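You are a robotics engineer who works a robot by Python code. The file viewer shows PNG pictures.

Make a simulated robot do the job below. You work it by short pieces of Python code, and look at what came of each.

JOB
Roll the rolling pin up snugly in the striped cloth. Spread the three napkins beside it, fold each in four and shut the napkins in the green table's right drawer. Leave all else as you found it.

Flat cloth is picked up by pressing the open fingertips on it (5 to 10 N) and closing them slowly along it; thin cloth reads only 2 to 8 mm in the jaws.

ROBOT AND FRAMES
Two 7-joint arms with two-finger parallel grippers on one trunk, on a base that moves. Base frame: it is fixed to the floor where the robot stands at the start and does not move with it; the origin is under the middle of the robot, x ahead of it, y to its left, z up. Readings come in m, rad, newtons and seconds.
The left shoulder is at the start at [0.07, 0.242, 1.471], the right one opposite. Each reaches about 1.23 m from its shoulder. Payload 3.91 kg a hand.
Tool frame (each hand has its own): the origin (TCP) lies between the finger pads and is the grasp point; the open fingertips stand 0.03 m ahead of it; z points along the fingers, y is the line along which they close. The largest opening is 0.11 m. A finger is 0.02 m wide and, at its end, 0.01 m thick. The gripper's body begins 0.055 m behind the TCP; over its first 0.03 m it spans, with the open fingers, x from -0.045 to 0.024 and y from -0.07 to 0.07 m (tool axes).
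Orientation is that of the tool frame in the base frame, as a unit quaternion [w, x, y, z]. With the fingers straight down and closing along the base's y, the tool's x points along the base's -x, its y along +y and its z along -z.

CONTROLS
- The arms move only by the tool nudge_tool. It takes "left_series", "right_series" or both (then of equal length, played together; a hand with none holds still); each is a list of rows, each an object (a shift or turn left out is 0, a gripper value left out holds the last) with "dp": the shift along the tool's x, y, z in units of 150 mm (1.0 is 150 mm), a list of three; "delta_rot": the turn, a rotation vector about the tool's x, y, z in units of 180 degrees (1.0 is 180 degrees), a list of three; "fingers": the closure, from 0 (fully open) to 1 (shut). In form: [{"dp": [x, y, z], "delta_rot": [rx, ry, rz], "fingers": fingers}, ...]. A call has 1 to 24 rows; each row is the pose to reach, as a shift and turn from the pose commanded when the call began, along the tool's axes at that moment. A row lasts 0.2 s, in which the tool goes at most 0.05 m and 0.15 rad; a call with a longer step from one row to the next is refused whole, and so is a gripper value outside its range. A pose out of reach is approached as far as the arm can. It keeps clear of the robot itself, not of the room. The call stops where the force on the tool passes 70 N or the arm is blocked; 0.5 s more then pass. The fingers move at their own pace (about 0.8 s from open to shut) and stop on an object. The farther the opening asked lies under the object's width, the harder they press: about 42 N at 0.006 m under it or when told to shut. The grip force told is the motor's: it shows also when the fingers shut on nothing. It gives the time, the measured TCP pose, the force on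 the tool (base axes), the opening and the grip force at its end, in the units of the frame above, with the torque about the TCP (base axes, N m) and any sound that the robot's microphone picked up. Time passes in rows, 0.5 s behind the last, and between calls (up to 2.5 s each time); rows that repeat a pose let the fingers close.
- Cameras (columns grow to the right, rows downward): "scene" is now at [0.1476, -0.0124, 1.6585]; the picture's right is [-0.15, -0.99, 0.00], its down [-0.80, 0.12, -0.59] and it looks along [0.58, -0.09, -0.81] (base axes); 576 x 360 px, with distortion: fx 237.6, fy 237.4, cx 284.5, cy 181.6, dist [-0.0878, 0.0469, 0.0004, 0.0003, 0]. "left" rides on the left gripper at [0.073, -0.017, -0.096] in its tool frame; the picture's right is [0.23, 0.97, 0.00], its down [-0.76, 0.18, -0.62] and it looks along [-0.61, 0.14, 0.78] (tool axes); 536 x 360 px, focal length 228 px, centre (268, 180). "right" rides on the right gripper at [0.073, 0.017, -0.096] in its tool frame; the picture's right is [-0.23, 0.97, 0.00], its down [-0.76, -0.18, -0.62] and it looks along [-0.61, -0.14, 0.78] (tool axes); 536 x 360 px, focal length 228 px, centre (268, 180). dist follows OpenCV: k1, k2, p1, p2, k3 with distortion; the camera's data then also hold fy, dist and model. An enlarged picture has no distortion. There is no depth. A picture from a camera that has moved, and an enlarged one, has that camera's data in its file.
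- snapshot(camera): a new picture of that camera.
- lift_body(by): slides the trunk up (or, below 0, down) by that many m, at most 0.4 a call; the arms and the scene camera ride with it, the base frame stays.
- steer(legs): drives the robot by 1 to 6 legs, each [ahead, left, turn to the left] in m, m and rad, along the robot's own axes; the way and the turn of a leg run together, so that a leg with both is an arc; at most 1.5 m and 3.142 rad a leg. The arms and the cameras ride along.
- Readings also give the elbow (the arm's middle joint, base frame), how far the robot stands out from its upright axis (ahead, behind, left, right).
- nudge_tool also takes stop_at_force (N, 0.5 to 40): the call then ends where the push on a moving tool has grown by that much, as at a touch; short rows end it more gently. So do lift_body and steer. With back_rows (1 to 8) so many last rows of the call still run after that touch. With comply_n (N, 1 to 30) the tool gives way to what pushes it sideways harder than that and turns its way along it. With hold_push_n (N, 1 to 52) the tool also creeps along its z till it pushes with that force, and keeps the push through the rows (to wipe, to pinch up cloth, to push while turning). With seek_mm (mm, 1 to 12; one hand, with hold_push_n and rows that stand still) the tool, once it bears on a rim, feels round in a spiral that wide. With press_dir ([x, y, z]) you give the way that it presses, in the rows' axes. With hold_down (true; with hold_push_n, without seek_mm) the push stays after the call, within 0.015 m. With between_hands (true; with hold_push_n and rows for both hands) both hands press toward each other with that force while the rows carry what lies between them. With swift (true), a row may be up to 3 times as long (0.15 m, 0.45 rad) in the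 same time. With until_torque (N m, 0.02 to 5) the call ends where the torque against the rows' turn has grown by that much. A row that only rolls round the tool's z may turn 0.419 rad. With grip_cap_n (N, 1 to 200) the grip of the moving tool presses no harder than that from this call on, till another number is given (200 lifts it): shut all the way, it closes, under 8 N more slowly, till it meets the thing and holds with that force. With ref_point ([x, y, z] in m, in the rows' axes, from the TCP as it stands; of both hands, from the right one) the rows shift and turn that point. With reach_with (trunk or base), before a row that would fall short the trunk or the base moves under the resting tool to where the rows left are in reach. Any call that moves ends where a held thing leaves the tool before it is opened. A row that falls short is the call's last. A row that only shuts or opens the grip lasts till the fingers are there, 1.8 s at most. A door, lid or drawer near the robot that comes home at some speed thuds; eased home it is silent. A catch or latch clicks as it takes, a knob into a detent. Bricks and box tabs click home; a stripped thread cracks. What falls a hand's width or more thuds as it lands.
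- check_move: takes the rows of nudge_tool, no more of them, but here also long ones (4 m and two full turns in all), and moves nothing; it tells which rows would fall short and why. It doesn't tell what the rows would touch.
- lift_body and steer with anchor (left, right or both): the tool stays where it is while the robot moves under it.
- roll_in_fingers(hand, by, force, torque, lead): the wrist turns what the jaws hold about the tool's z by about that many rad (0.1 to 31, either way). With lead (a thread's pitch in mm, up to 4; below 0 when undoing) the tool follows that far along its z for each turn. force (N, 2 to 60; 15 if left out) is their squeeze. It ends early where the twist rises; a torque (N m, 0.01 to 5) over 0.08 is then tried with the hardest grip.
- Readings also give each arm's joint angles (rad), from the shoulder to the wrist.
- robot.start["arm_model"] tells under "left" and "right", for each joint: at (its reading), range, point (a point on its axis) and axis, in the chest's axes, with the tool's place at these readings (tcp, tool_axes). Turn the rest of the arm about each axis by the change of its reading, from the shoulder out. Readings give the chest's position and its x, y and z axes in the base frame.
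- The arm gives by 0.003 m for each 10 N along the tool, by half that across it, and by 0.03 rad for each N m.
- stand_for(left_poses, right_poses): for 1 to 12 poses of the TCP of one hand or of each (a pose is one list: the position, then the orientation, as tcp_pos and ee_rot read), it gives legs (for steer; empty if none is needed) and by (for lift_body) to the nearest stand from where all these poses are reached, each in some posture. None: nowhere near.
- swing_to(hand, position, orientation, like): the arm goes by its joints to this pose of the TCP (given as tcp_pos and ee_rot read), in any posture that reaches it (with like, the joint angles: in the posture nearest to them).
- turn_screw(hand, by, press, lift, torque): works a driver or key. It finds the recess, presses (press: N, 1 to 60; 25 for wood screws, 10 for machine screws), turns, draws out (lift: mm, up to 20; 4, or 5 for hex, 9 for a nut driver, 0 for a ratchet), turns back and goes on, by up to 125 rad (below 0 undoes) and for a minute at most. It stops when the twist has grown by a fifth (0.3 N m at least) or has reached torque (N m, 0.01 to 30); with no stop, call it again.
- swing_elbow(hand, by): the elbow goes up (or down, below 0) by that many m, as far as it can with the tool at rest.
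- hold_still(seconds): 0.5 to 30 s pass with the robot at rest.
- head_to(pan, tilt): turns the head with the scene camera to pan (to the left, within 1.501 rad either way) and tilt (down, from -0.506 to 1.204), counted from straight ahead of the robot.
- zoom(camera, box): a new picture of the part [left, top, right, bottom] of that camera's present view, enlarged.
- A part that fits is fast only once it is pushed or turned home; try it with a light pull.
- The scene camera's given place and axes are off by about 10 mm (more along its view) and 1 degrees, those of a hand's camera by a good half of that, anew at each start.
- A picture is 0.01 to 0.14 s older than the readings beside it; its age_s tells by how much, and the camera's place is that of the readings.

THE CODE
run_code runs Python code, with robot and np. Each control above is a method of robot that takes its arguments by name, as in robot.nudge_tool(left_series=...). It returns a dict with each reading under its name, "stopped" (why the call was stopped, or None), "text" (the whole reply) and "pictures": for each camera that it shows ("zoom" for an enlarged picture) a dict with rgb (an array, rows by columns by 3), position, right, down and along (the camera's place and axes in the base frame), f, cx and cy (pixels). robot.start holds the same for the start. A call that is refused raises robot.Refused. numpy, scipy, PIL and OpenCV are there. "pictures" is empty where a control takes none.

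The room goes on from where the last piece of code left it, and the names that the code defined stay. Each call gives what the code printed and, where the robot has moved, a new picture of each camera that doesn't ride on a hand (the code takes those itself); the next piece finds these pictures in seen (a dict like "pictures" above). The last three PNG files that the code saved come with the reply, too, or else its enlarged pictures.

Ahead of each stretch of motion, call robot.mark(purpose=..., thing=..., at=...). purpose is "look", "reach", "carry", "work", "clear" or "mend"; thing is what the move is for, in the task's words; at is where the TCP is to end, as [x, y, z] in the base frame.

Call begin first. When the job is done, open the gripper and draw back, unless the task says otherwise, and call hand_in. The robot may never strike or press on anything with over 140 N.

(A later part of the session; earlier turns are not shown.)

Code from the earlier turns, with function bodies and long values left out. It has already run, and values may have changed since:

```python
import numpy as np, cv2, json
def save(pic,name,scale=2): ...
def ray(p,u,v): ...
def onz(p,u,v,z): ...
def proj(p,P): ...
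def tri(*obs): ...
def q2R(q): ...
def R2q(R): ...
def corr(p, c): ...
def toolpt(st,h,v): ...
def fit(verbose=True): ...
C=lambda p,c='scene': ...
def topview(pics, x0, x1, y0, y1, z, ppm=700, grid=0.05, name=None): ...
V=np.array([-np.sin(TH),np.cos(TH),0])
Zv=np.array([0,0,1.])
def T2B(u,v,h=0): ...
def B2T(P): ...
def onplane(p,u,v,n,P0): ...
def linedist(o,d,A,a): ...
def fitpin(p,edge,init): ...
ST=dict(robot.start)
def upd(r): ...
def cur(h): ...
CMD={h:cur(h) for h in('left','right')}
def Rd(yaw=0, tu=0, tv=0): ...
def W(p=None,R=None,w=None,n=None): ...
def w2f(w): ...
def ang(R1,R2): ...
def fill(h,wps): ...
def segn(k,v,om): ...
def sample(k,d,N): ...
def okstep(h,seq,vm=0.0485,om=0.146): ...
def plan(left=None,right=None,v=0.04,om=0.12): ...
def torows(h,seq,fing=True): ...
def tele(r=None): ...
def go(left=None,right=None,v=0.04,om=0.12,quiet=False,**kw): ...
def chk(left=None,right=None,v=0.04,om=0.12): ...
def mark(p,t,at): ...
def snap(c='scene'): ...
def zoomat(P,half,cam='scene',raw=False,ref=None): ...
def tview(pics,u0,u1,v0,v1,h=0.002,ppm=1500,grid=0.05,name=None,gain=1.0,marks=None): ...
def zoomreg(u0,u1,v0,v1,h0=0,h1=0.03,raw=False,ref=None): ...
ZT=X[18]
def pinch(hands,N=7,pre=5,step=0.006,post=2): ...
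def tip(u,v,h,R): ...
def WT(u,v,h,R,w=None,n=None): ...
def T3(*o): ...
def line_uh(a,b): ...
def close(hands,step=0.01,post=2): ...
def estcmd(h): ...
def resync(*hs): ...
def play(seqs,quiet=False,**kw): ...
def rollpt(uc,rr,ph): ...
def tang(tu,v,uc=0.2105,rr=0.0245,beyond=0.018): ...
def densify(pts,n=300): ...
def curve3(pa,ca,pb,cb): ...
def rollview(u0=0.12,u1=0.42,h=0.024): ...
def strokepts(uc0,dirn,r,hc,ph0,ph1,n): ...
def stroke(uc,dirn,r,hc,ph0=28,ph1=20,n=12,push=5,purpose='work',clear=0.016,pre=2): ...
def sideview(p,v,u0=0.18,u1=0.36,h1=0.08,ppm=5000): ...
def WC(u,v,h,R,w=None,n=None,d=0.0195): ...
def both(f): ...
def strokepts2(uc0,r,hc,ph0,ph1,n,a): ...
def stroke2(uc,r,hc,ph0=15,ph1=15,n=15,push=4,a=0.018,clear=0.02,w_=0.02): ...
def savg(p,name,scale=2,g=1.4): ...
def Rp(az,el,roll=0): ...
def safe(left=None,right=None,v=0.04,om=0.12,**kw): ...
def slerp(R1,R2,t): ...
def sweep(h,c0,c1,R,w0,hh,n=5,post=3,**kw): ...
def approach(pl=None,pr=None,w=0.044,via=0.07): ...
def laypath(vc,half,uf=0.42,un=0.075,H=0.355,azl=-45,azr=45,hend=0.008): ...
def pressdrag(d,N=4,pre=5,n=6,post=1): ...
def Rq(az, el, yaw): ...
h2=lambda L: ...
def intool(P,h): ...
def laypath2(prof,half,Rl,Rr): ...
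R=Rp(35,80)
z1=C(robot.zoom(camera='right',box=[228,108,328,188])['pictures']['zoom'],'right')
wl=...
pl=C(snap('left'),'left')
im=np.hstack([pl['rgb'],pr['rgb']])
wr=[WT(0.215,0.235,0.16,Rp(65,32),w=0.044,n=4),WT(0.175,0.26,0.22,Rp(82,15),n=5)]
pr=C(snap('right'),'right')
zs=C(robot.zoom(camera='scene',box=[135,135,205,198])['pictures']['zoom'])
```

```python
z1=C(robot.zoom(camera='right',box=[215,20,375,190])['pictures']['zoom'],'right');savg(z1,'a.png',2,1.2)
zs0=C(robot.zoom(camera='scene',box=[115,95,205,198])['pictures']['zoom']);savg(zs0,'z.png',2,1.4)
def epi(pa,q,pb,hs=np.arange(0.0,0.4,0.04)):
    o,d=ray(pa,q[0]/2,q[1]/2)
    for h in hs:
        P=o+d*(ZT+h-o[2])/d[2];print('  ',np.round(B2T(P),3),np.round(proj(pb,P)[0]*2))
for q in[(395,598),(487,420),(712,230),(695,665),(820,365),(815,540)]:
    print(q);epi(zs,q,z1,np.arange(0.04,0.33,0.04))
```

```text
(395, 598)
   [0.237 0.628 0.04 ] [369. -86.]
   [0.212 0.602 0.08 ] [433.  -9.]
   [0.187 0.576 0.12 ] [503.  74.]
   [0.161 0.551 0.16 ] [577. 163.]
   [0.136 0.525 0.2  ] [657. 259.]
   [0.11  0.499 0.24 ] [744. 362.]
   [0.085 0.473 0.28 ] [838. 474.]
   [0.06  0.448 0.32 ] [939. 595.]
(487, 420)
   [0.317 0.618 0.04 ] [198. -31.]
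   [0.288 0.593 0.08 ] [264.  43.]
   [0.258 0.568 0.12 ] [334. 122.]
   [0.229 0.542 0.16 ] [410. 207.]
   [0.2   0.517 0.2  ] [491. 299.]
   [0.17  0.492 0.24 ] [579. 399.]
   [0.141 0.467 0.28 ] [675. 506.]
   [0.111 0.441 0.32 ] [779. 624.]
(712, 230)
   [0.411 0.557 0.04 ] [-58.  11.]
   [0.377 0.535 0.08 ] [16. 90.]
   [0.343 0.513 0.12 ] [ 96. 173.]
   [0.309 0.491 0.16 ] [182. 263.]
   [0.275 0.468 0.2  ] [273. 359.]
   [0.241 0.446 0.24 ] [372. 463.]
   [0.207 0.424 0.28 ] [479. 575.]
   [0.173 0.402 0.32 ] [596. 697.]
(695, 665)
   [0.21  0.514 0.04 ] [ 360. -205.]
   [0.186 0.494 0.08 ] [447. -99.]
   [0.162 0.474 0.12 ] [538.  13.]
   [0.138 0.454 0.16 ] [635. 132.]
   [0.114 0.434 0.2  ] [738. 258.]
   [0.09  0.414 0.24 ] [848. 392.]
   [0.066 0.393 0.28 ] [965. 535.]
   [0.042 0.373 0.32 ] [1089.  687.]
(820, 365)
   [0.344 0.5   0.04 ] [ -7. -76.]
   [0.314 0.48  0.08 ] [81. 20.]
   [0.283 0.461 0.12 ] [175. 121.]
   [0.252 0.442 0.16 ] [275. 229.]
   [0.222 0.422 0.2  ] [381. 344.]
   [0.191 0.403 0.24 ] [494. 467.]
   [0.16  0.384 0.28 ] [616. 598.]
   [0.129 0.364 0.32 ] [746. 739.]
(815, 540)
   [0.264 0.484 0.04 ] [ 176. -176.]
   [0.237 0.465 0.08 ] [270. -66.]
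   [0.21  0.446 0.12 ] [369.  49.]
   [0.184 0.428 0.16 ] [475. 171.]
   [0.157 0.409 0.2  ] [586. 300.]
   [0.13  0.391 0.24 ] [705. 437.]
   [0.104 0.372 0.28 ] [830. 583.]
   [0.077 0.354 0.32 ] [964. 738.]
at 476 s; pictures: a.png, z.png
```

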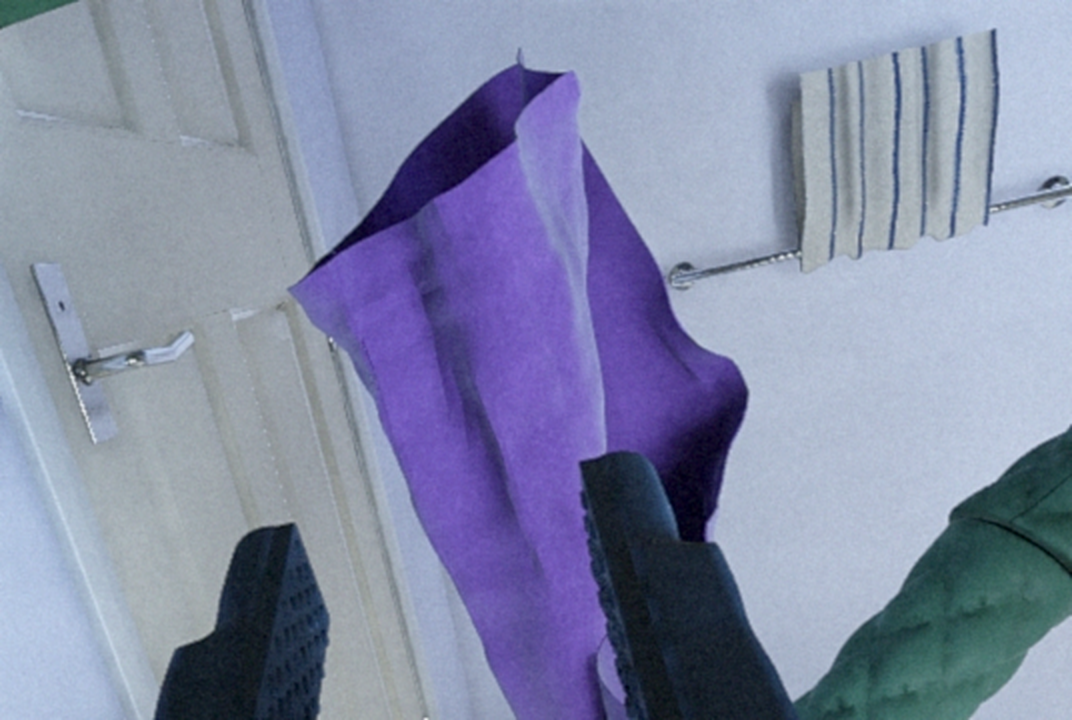

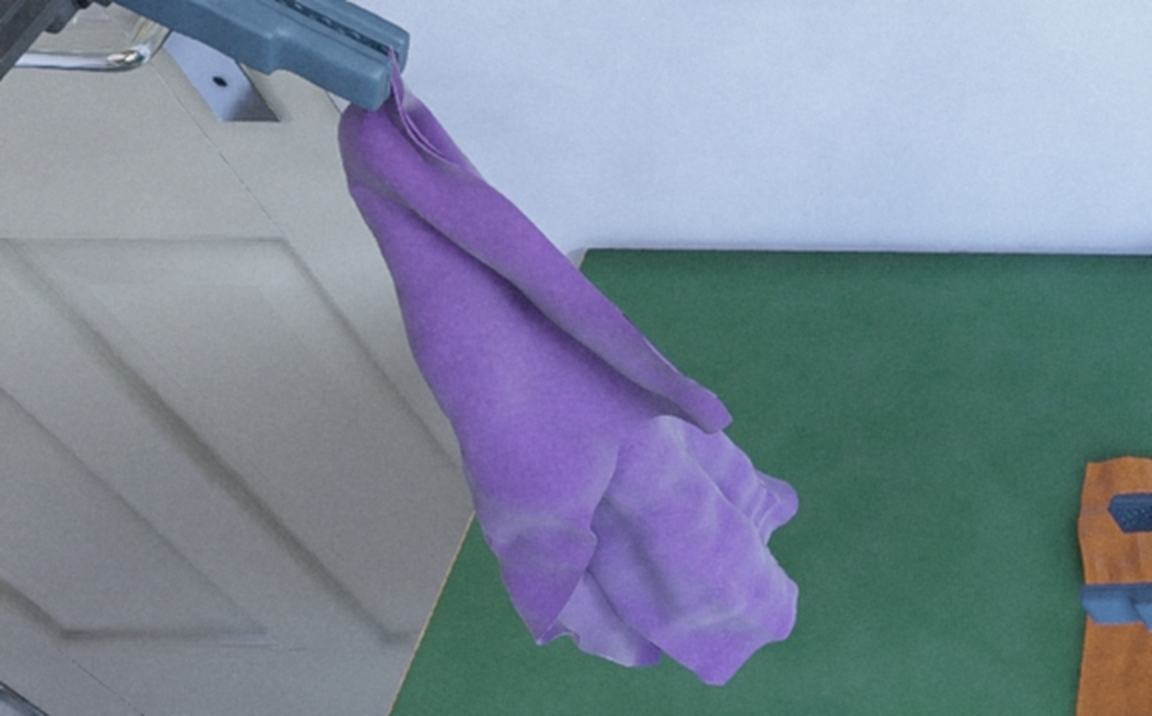

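```python
za=C(robot.zoom(camera='scene',box=[115,98,160,135])['pictures']['zoom']);savg(za,'z.png',2,1.6)
zb=C(robot.zoom(camera='scene',box=[150,135,200,175])['pictures']['zoom']);savg(zb,'z2.png',2,1.4)
z2=C(robot.zoom(camera='left',box=[200,110,360,250])['pictures']['zoom'],'left');savg(z2,'b.png',2,1.2)
```

```text
at 476 s; pictures: z.png, z2.png, b.png
```

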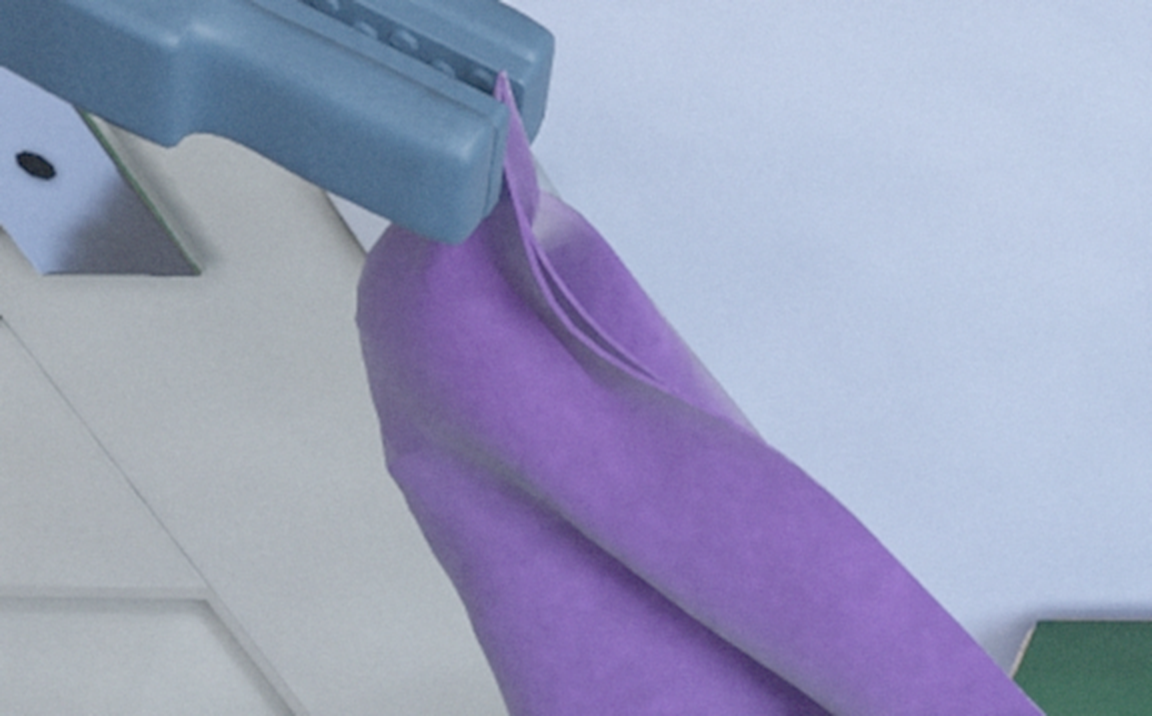

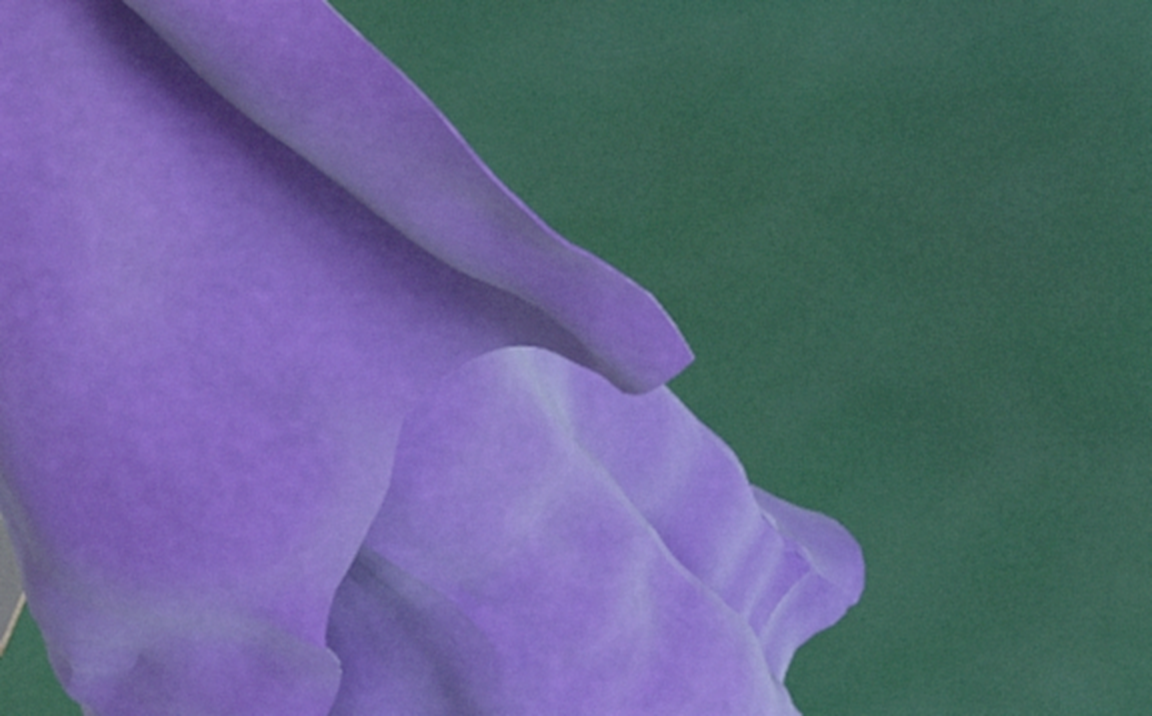

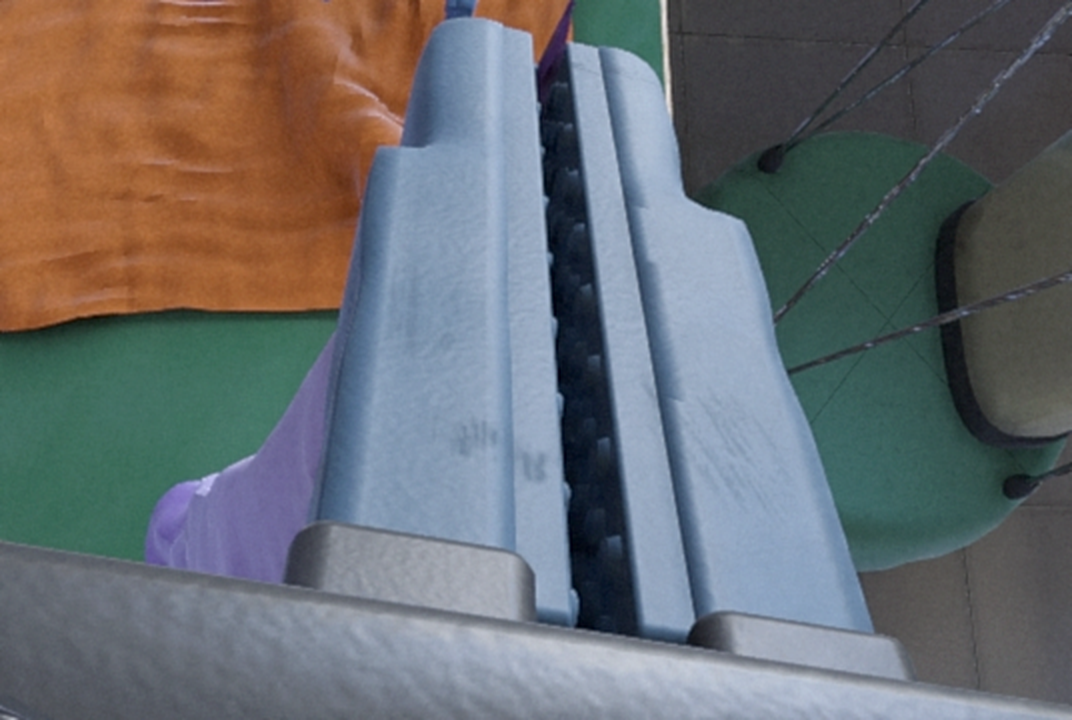

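```python
p,R=CMD['left']
dz=[0.04,-0.10,0.04,-0.10,0.04,-0.10,0.0,0.0,0.0]
dv=[0.0,0.01,0.0,0.02,-0.01,0.02,0.0,0.0,0.0]
mark('work','purple napkin',p)
r=play({'left':[(p+Zv*a+V*b,R,1.0) for a,b in zip(dz,dv)]},swift=True)
pr=C(snap('right'),'right');savg(pr,'b.png',2,1.2)
zs0=C(robot.zoom(camera='scene',box=[115,95,205,205])['pictures']['zoom']);savg(zs0,'z.png',2,1.4)
```

```text
l T [0.1706 0.475  0.5174] F [-0.5  0.8  1.8] w 0.0022 g 42.1 elb [-0.21  0.78  0.35] q [ 0.34  0.91  0.03  2.07  2.   -1.67  2.19]
  r T [0.1709 0.232  0.2275] F [ 0.6  0.4 -0.3] w 0.0436 g 0.0 elb [-0.23 -0.26  0.14] q [ 0.18  0.28 -0.62  1.96  1.26 -0.93 -0.88]
at 481 s; pictures: scene, b.png, z.png
```

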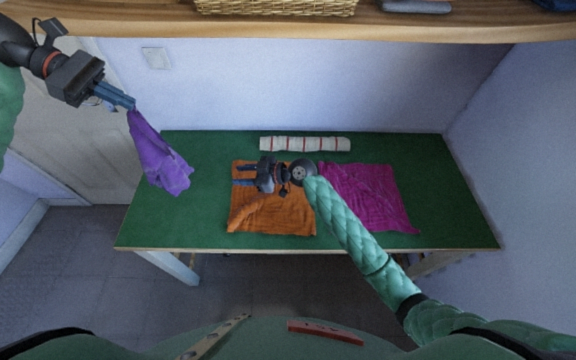

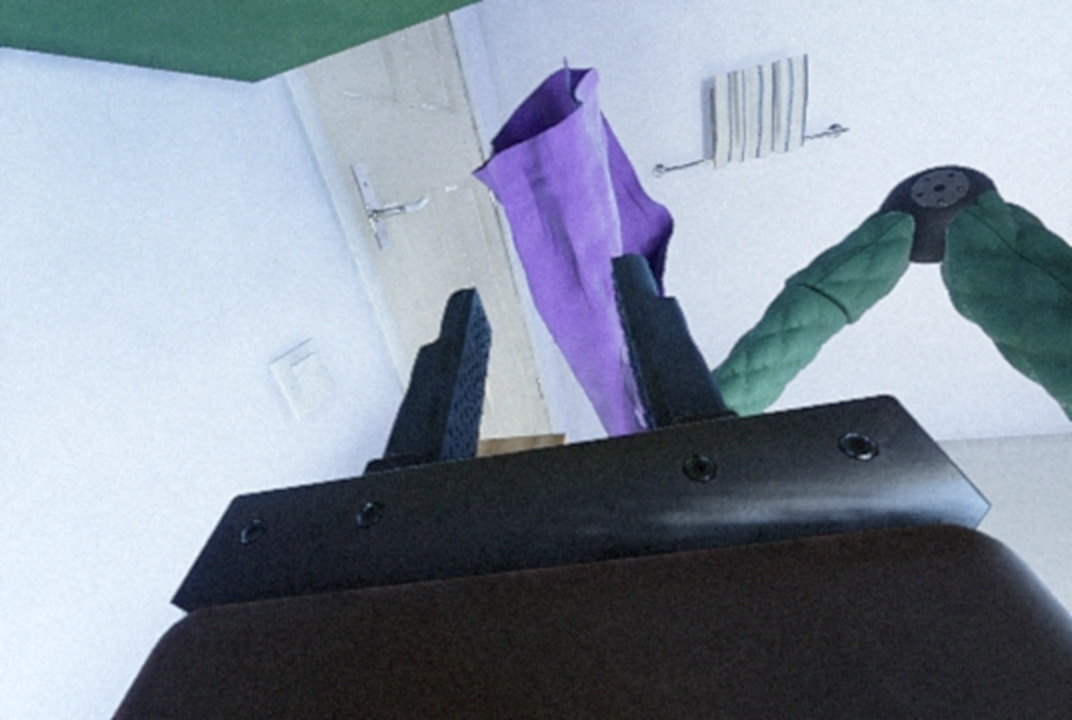

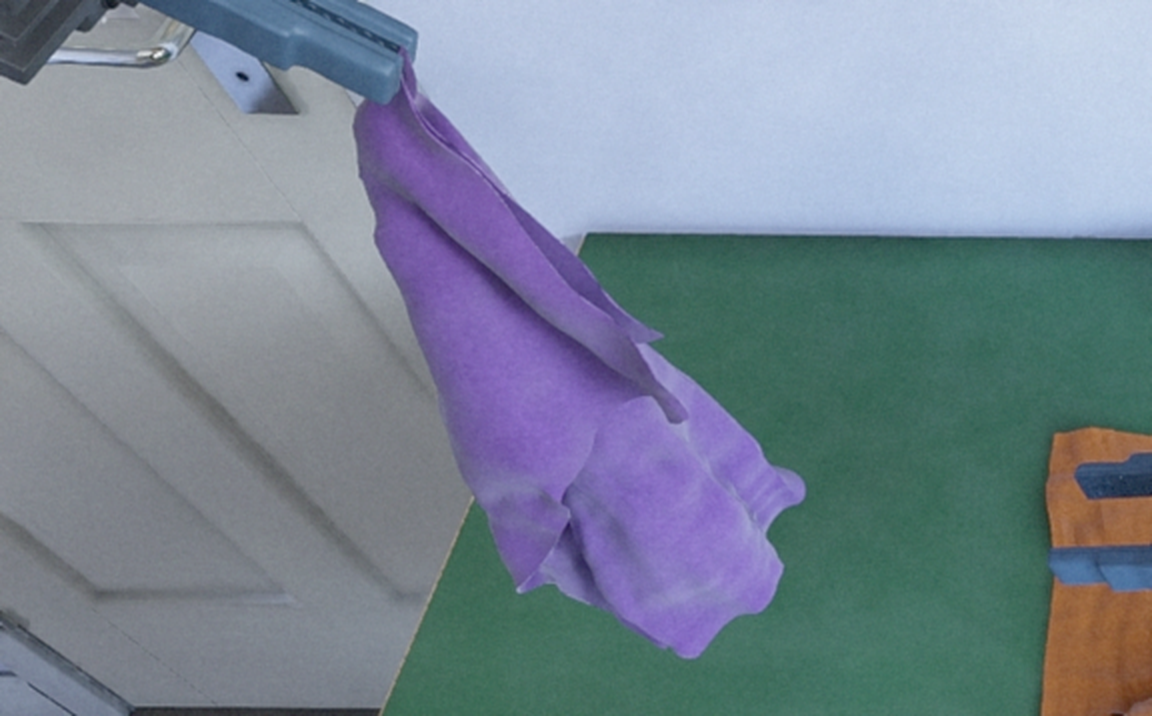

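```python
wr=[WT(0.18,0.31,0.36,Rp(84,15),w=0.075,n=6)]
mark('reach','purple napkin',tip(0.18,0.41,0.33,Rp(84,15)))
r=safe(right=wr)
pr=C(snap('right'),'right');savg(pr,'b.png',2,1.1)
zb=C(robot.zoom(camera='scene',box=[125,105,195,175])['pictures']['zoom']);savg(zb,'z2.png',2,1.4)
```

```text
l T [0.1706 0.4745 0.5174] F [-0.4  0.7  1.6] w 0.0022 g 41.6 elb [-0.21  0.78  0.35] q [ 0.34  0.91  0.03  2.07  2.   -1.66  2.2 ]
  r T [0.1772 0.282  0.3678] F [ 0.4  0.1 -0.1] w 0.0752 g 0.1 elb [-0.15 -0.21  0.16] q [ 0.35  0.19 -0.64  2.06  1.14 -1.06 -0.58]
at 483 s; pictures: scene, b.png, z2.png
```

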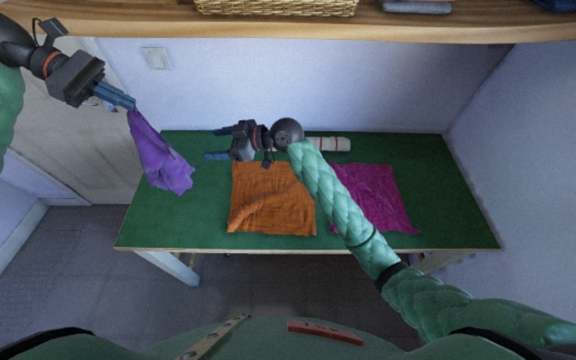

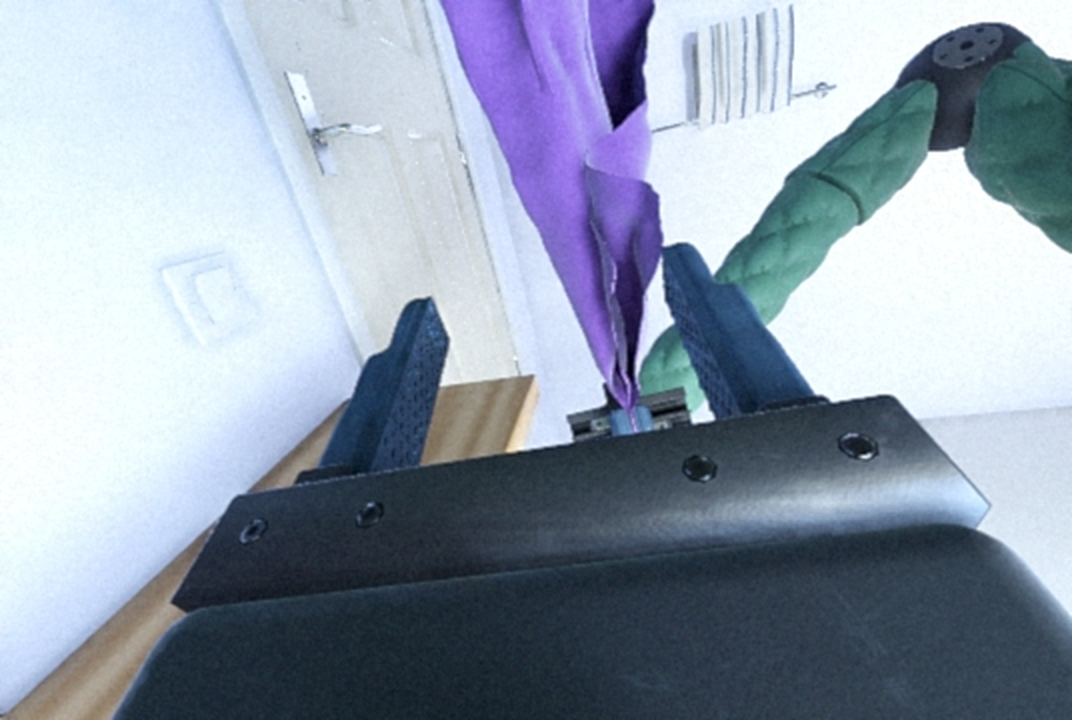

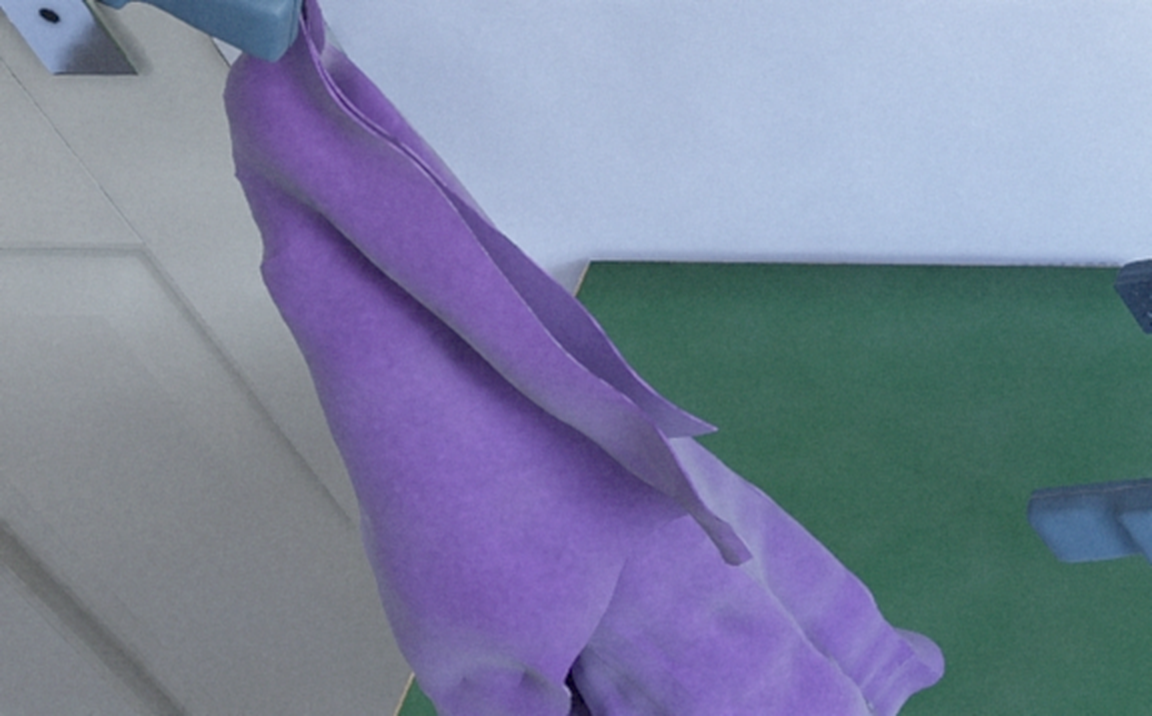

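```python
z1=C(robot.zoom(camera='right',box=[250,30,370,130])['pictures']['zoom'],'right');savg(z1,'a.png',2,0.9)
z1b=C(robot.zoom(camera='right',box=[250,115,370,220])['pictures']['zoom'],'right');savg(z1b,'b.png',2,1.0)
print(T3((pr,648/2,100/2),(zb,752/2,557/2)),T3((pr,585/2,163/2),(zb,717/2,430/2)))
```

```text
(array([0.1453, 0.4101, 0.3139]), [0.0133, 0.0133]) (array([0.1783, 0.4237, 0.3328]), [0.0118, 0.0118])
at 483 s; pictures: a.png, b.png
```

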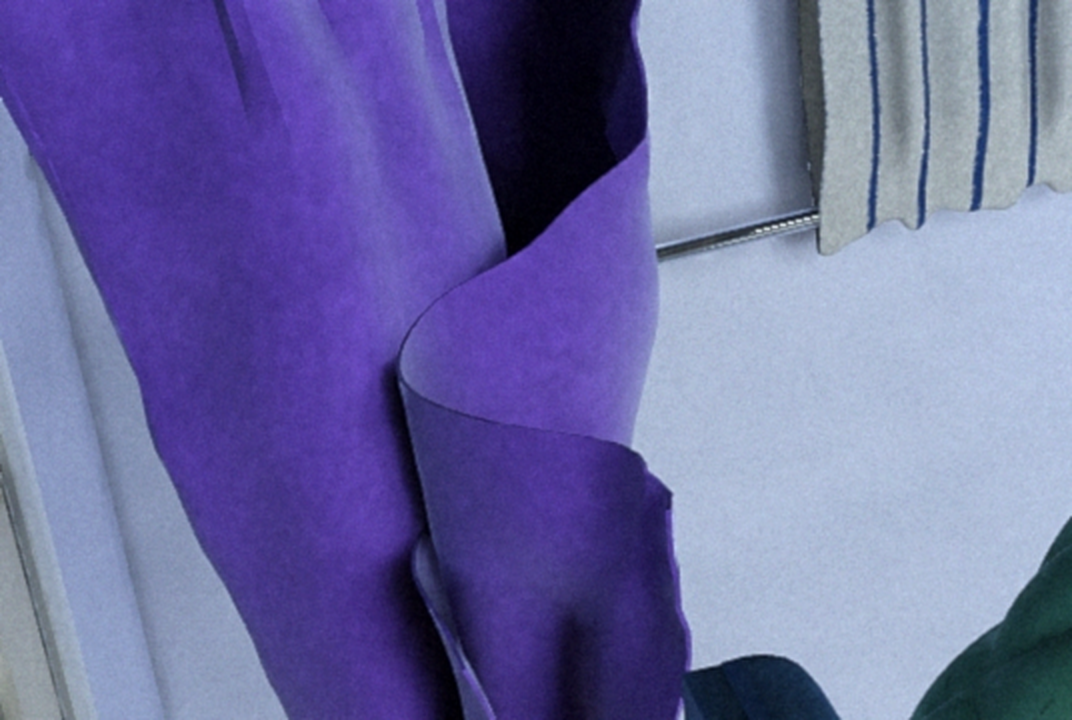

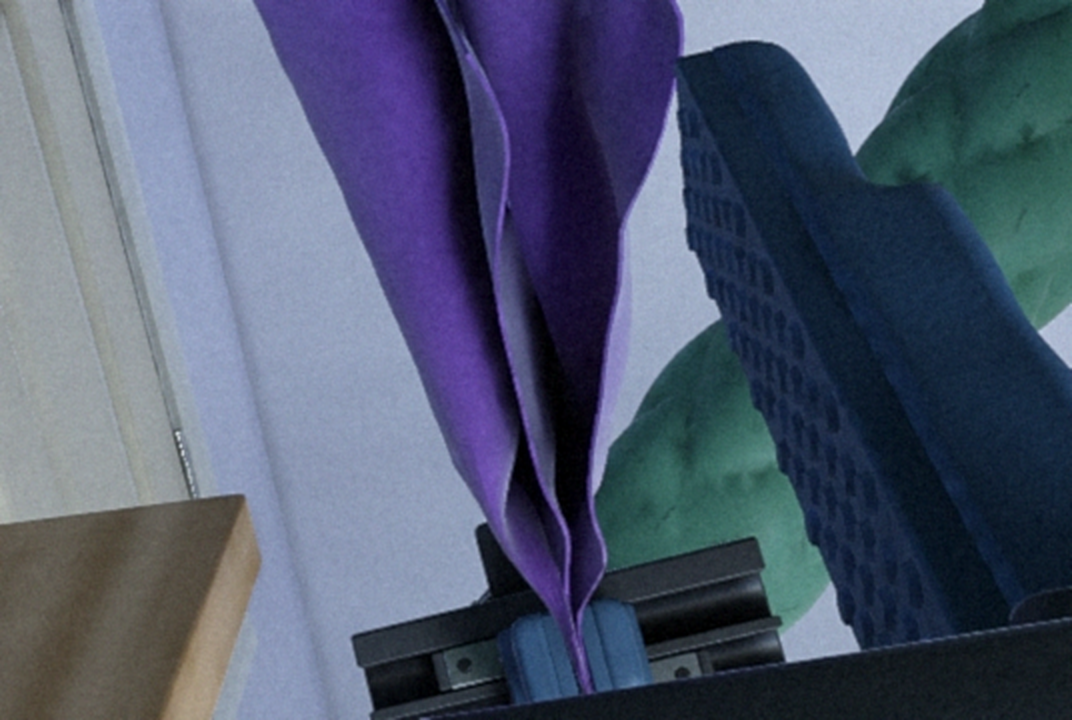

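```python
g=B2T(toolpt(ST,'left',[0,0,.03]));print(g)
for a,pa,b in(((670,495),z1,(752,557)),((470,55),z1b,(717,430)),((582,690),z1b,(305,0))):
    X=T3((pa,a[0]/2,a[1]/2),(zb,b[0]/2,b[1]/2));print(X,np.linalg.norm(X[0]-g))
print('near edge');curve3(zb,h2([(330,95),(400,145),(470,230),(560,345),(640,410),(690,490),(752,557)]),z1b,h2([(580,620),(604,565),(594,510),(603,400),(625,230),(665,120),(682,30),(678,0)]))
curve3(zb,h2([(560,345),(640,410),(690,490),(752,557)]),z1,h2([(682,720),(690,640),(675,570),(670,495),(645,465),(620,440),(500,422),(410,390)]))
print('far edge');curve3(zb,h2([(500,235),(580,305),(650,390),(717,430)]),z1b,h2([(568,600),(565,530),(530,450),(500,300),(508,150),(495,95),(470,55),(440,0)]))
```

```text
[0.1682 0.45   0.5002]
(array([0.1366, 0.3978, 0.3461]), [0.0004, 0.0004]) 0.16577604057578876
(array([0.1665, 0.408 , 0.3648]), [0.0011, 0.0011]) 0.14180352860387496
(array([0.1675, 0.4457, 0.5049]), [0.0027, 0.0027]) 0.006434847486223415
near edge
[330.  95.] [array([0.161, 0.452, 0.48 ])]
[400. 145.] [array([0.161, 0.443, 0.466])]
[470. 230.] [array([0.158, 0.436, 0.443])]
[560. 345.] [array([0.151, 0.426, 0.411])]
[640. 410.] [array([0.146, 0.412, 0.393])]
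[690. 490.] [array([0.137, 0.405, 0.372])]
[752. 557.] []
[560. 345.] []
[640. 410.] []
[690. 490.] [array([0.137, 0.405, 0.372])]
[752. 557.] [array([0.137, 0.398, 0.345]), array([0.142, 0.402, 0.339])]
far edge
[500. 235.] [array([0.173, 0.44 , 0.428])]
[580. 305.] [array([0.17 , 0.428, 0.407])]
[650. 390.] [array([0.165, 0.419, 0.381])]
[717. 430.] [array([0.17 , 0.411, 0.36 ])]
at 483 s; pictures: none, as the robot has not moved
```

```python
R=Rp(41,0);d=np.array([np.cos(np.radians(41)),np.sin(np.radians(41))]);Bc=np.array([0.1368,0.398])
P=lambda t:(Bc+d*t)
wr=[WT(0.125,0.335,0.355,Rp(58,6),w=0.04,n=5),WT(*P(-0.03),0.3515,R,w=0.024,n=4),WT(*P(0.017),0.3515,R,n=5)]
mark('reach','purple napkin',wr[-1]['p'])
r=safe(right=wr)
pr=C(snap('right'),'right');z1=C(robot.zoom(camera='right',box=[215,100,355,220])['pictures']['zoom'],'right');savg(z1,'a.png',2,1.3)
zb=C(robot.zoom(camera='scene',box=[145,125,205,175])['pictures']['zoom']);savg(zb,'z2.png',2,1.4)
```

```text
l T [0.1706 0.4743 0.5167] F [-0.2  0.6  1.6] w 0.0022 g 42.1 elb [-0.2   0.78  0.35] q [ 0.35  0.9   0.02  2.07  2.   -1.66  2.2 ]
  r T [0.1276 0.3902 0.3507] F [0.5 0.3 0.2] w 0.0245 g 0.0 elb [-0.34 -0.05  0.12] q [-0.02 -0.11 -0.81  2.08 -0.17 -0.56  0.05]
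at 487 s; pictures: scene, a.png, z2.png
```

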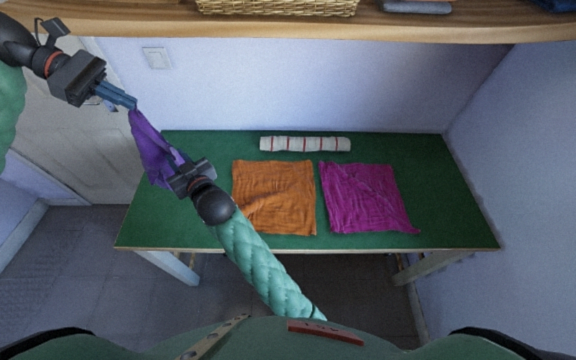

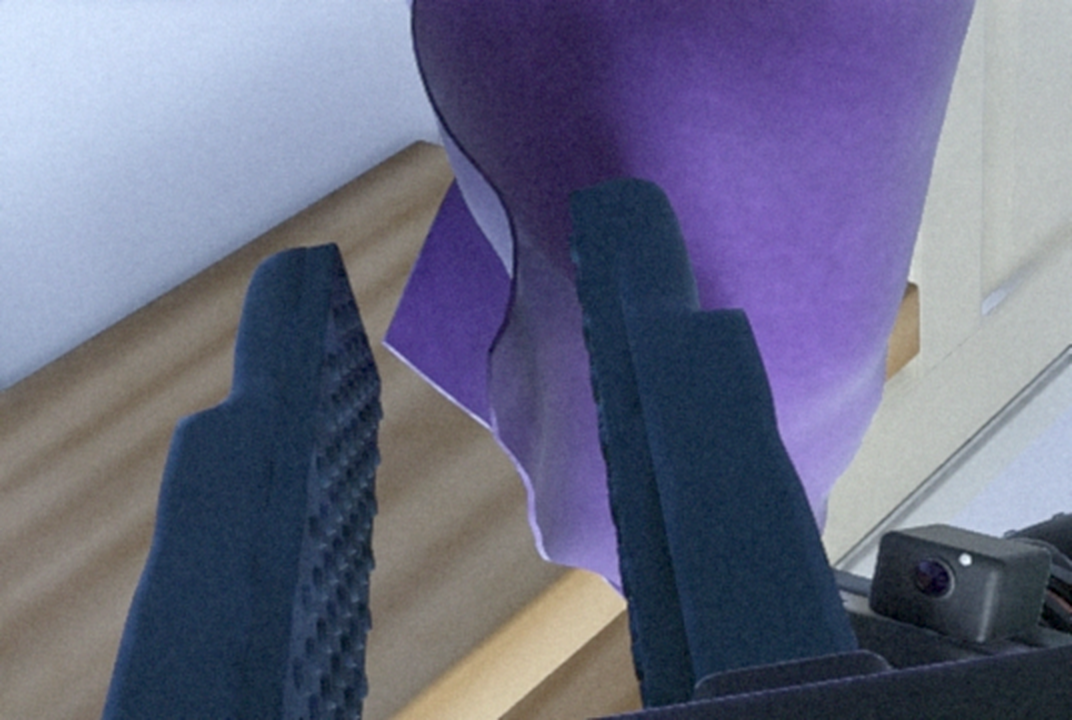

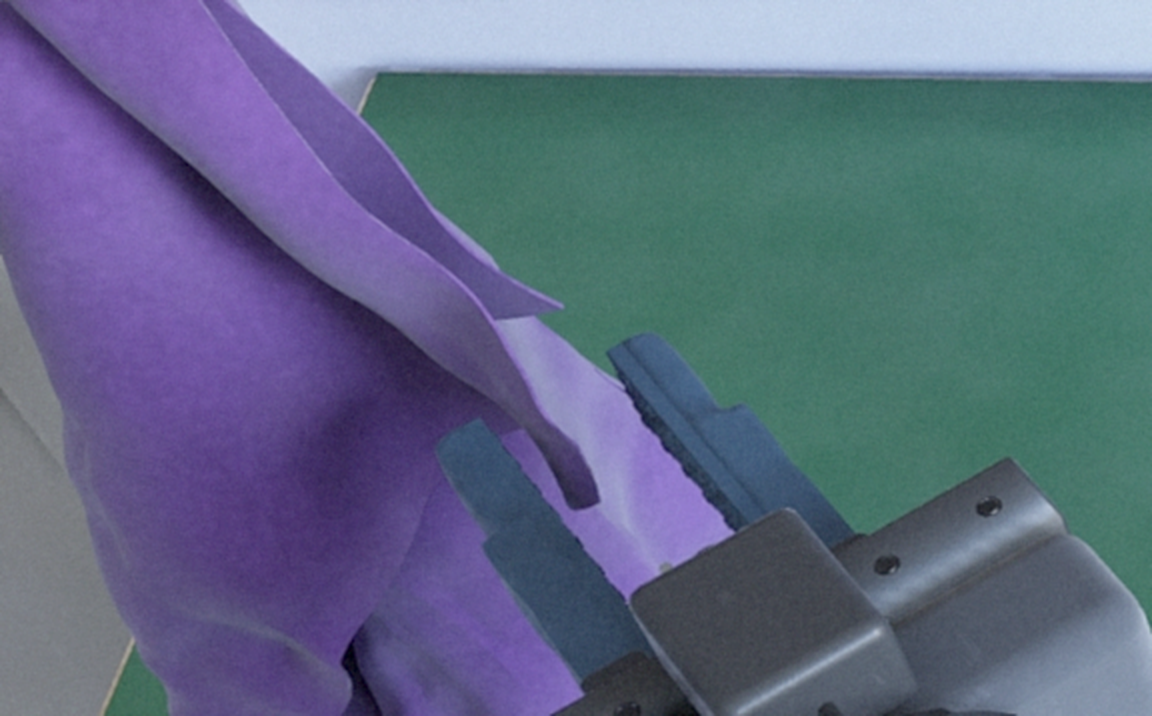

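```python
r=close(['right'],step=0.008)
assert ST['right_gripper_width']>0.001
wr=[WT(0.155,0.385,0.42,Rq(50,15,52),n=4),WT(0.17,0.375,0.50,Rq(62,32,68),n=5)]
wl=[WT(0.17,0.475,0.50,Rq(-95,35,80),n=4),WT(0.17,0.515,0.49,Rq(-92,35,80),n=5)]
chk(wl,wr)
mark('carry','purple napkin',wr[-1]['p'])
r=safe(left=wl,right=wr)
pl=C(snap('left'),'left');pr=C(snap('right'),'right')
im=np.hstack([pl['rgb'],pr['rgb']]);savg({'rgb':im},'h.png',1.5,1.2)
zs=zoomreg(0.12,0.24,0.33,0.56,0.05,0.52);savg(zs,'z.png',2,1.4)
```

```text
l T [0.1702 0.4743 0.517 ] F [-0.4  0.7  1.5] w 0.0022 g 41.9 elb [-0.2   0.78  0.35] q [ 0.35  0.9   0.02  2.07  2.   -1.66  2.2 ]
  r T [0.1271 0.3904 0.3511] F [0.1 0.5 0. ] w 0.0018 g 18.3 elb [-0.34 -0.04  0.12] q [-0.03 -0.12 -0.81  2.08 -0.18 -0.56  0.05]
9 rows; every row is in reach
  l T [0.1705 0.5374 0.5067] F [-0.4 -9.1  4.3] w 0.0022 g 42.2 elb [-0.24  0.79  0.35] q [ 0.24  0.93  0.15  2.02  2.02 -1.69  2.08]
  r T [0.158  0.3554 0.5156] F [-0.4 10.3 -3. ] w 0.0018 g 18.0 elb [-0.05 -0.05  0.21] q [ 0.55 -0.1  -0.73  2.19  0.49 -1.58 -0.06]
at 498 s; pictures: scene, h.png, z.png
```

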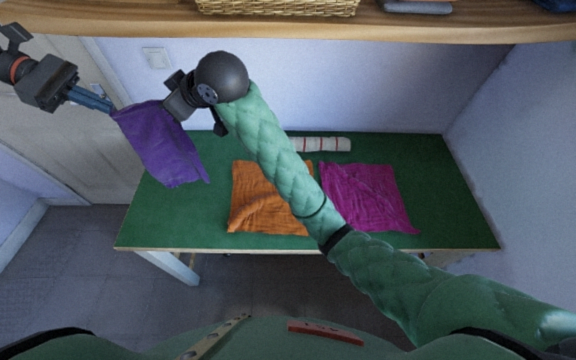

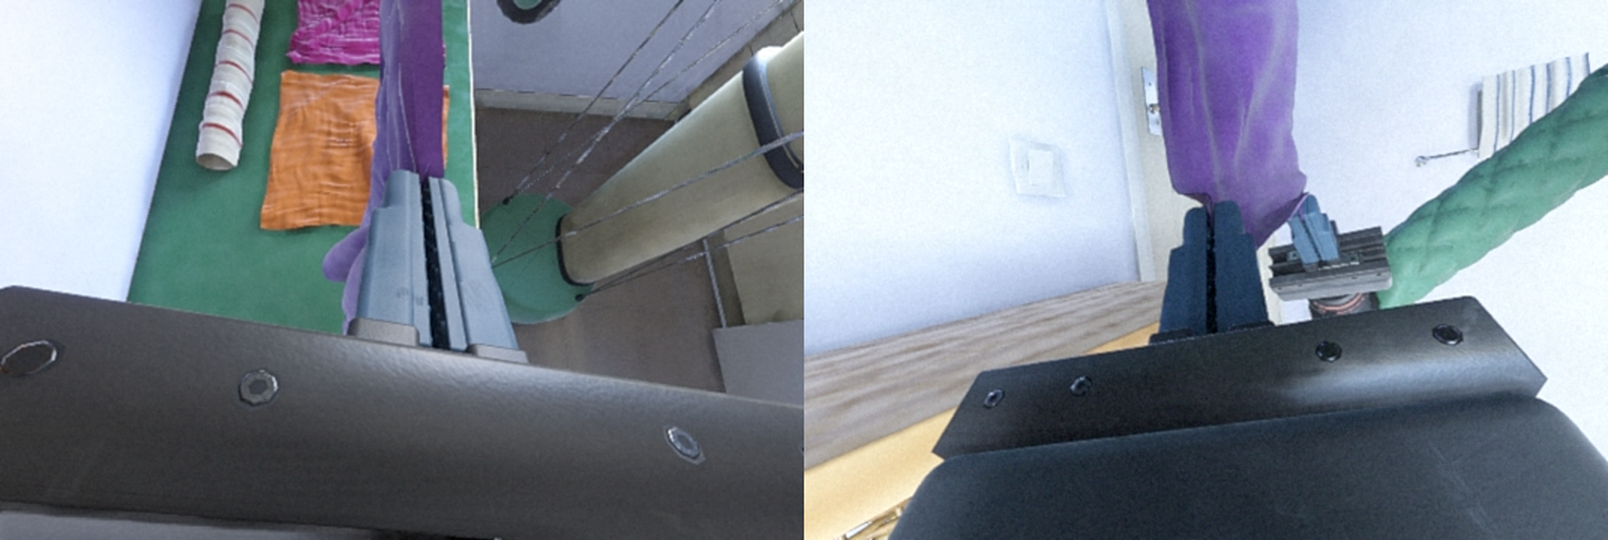

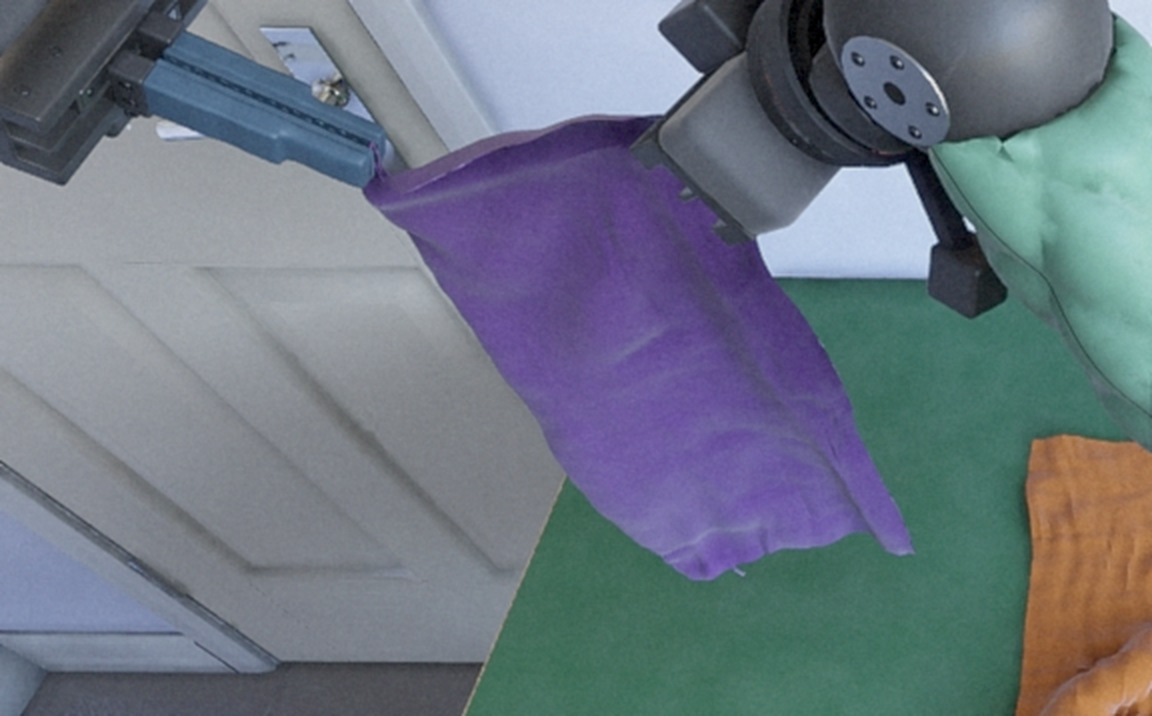

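```python
resync()
wl=[WT(0.17,0.495,0.485,Rq(-92,35,80),n=2),WT(0.17,0.48,0.455,Rq(-92,35,80),w=0.03,n=3),WT(0.17,0.54,0.40,Rq(-91,28,84),w=0.07,n=3),WT(0.17,0.56,0.21,Rq(-90,15,90),n=6)]
wr=[WT(0.17,0.378,0.50,Rq(62,32,68),n=2),WT(0.17,0.385,0.51,Rq(62,34,68),n=3),WT(0.17,0.40,0.52,Rq(66,40,72),n=3),WT(0.17,0.42,0.52,Rq(70,48,76),n=6)]
chk(wl,wr)
mark('reach','purple napkin',tip(0.17,0.46,0.19,Rq(-90,15,90)))
r=safe(left=wl,right=wr);print(ST['stands out'])
pl=C(snap('left'),'left');pr=C(snap('right'),'right')
savg(pl,'a.png',2,1.2)
zs=zoomreg(0.12,0.24,0.33,0.56,0.0,0.52);savg(zs,'z.png',2,1.4)
```

```text
14 rows; every row is in reach
  l T [0.1705 0.5921 0.2184] F [-1.1  0.8  1.9] w 0.0698 g 0.0 elb [-0.33  0.71  0.24] q [-0.04  0.69  0.18  1.65  2.   -1.69  1.67]
  r T [0.164  0.4002 0.5419] F [ 0.3  0.2 -0.4] w 0.0018 g 17.8 elb [ 0.06 -0.05  0.31] q [ 0.83 -0.1  -0.83  2.03  0.74 -1.74  0.07]
[0.65, 0.27, 0.72, 0.31]
at 503 s; pictures: scene, a.png, z.png
```

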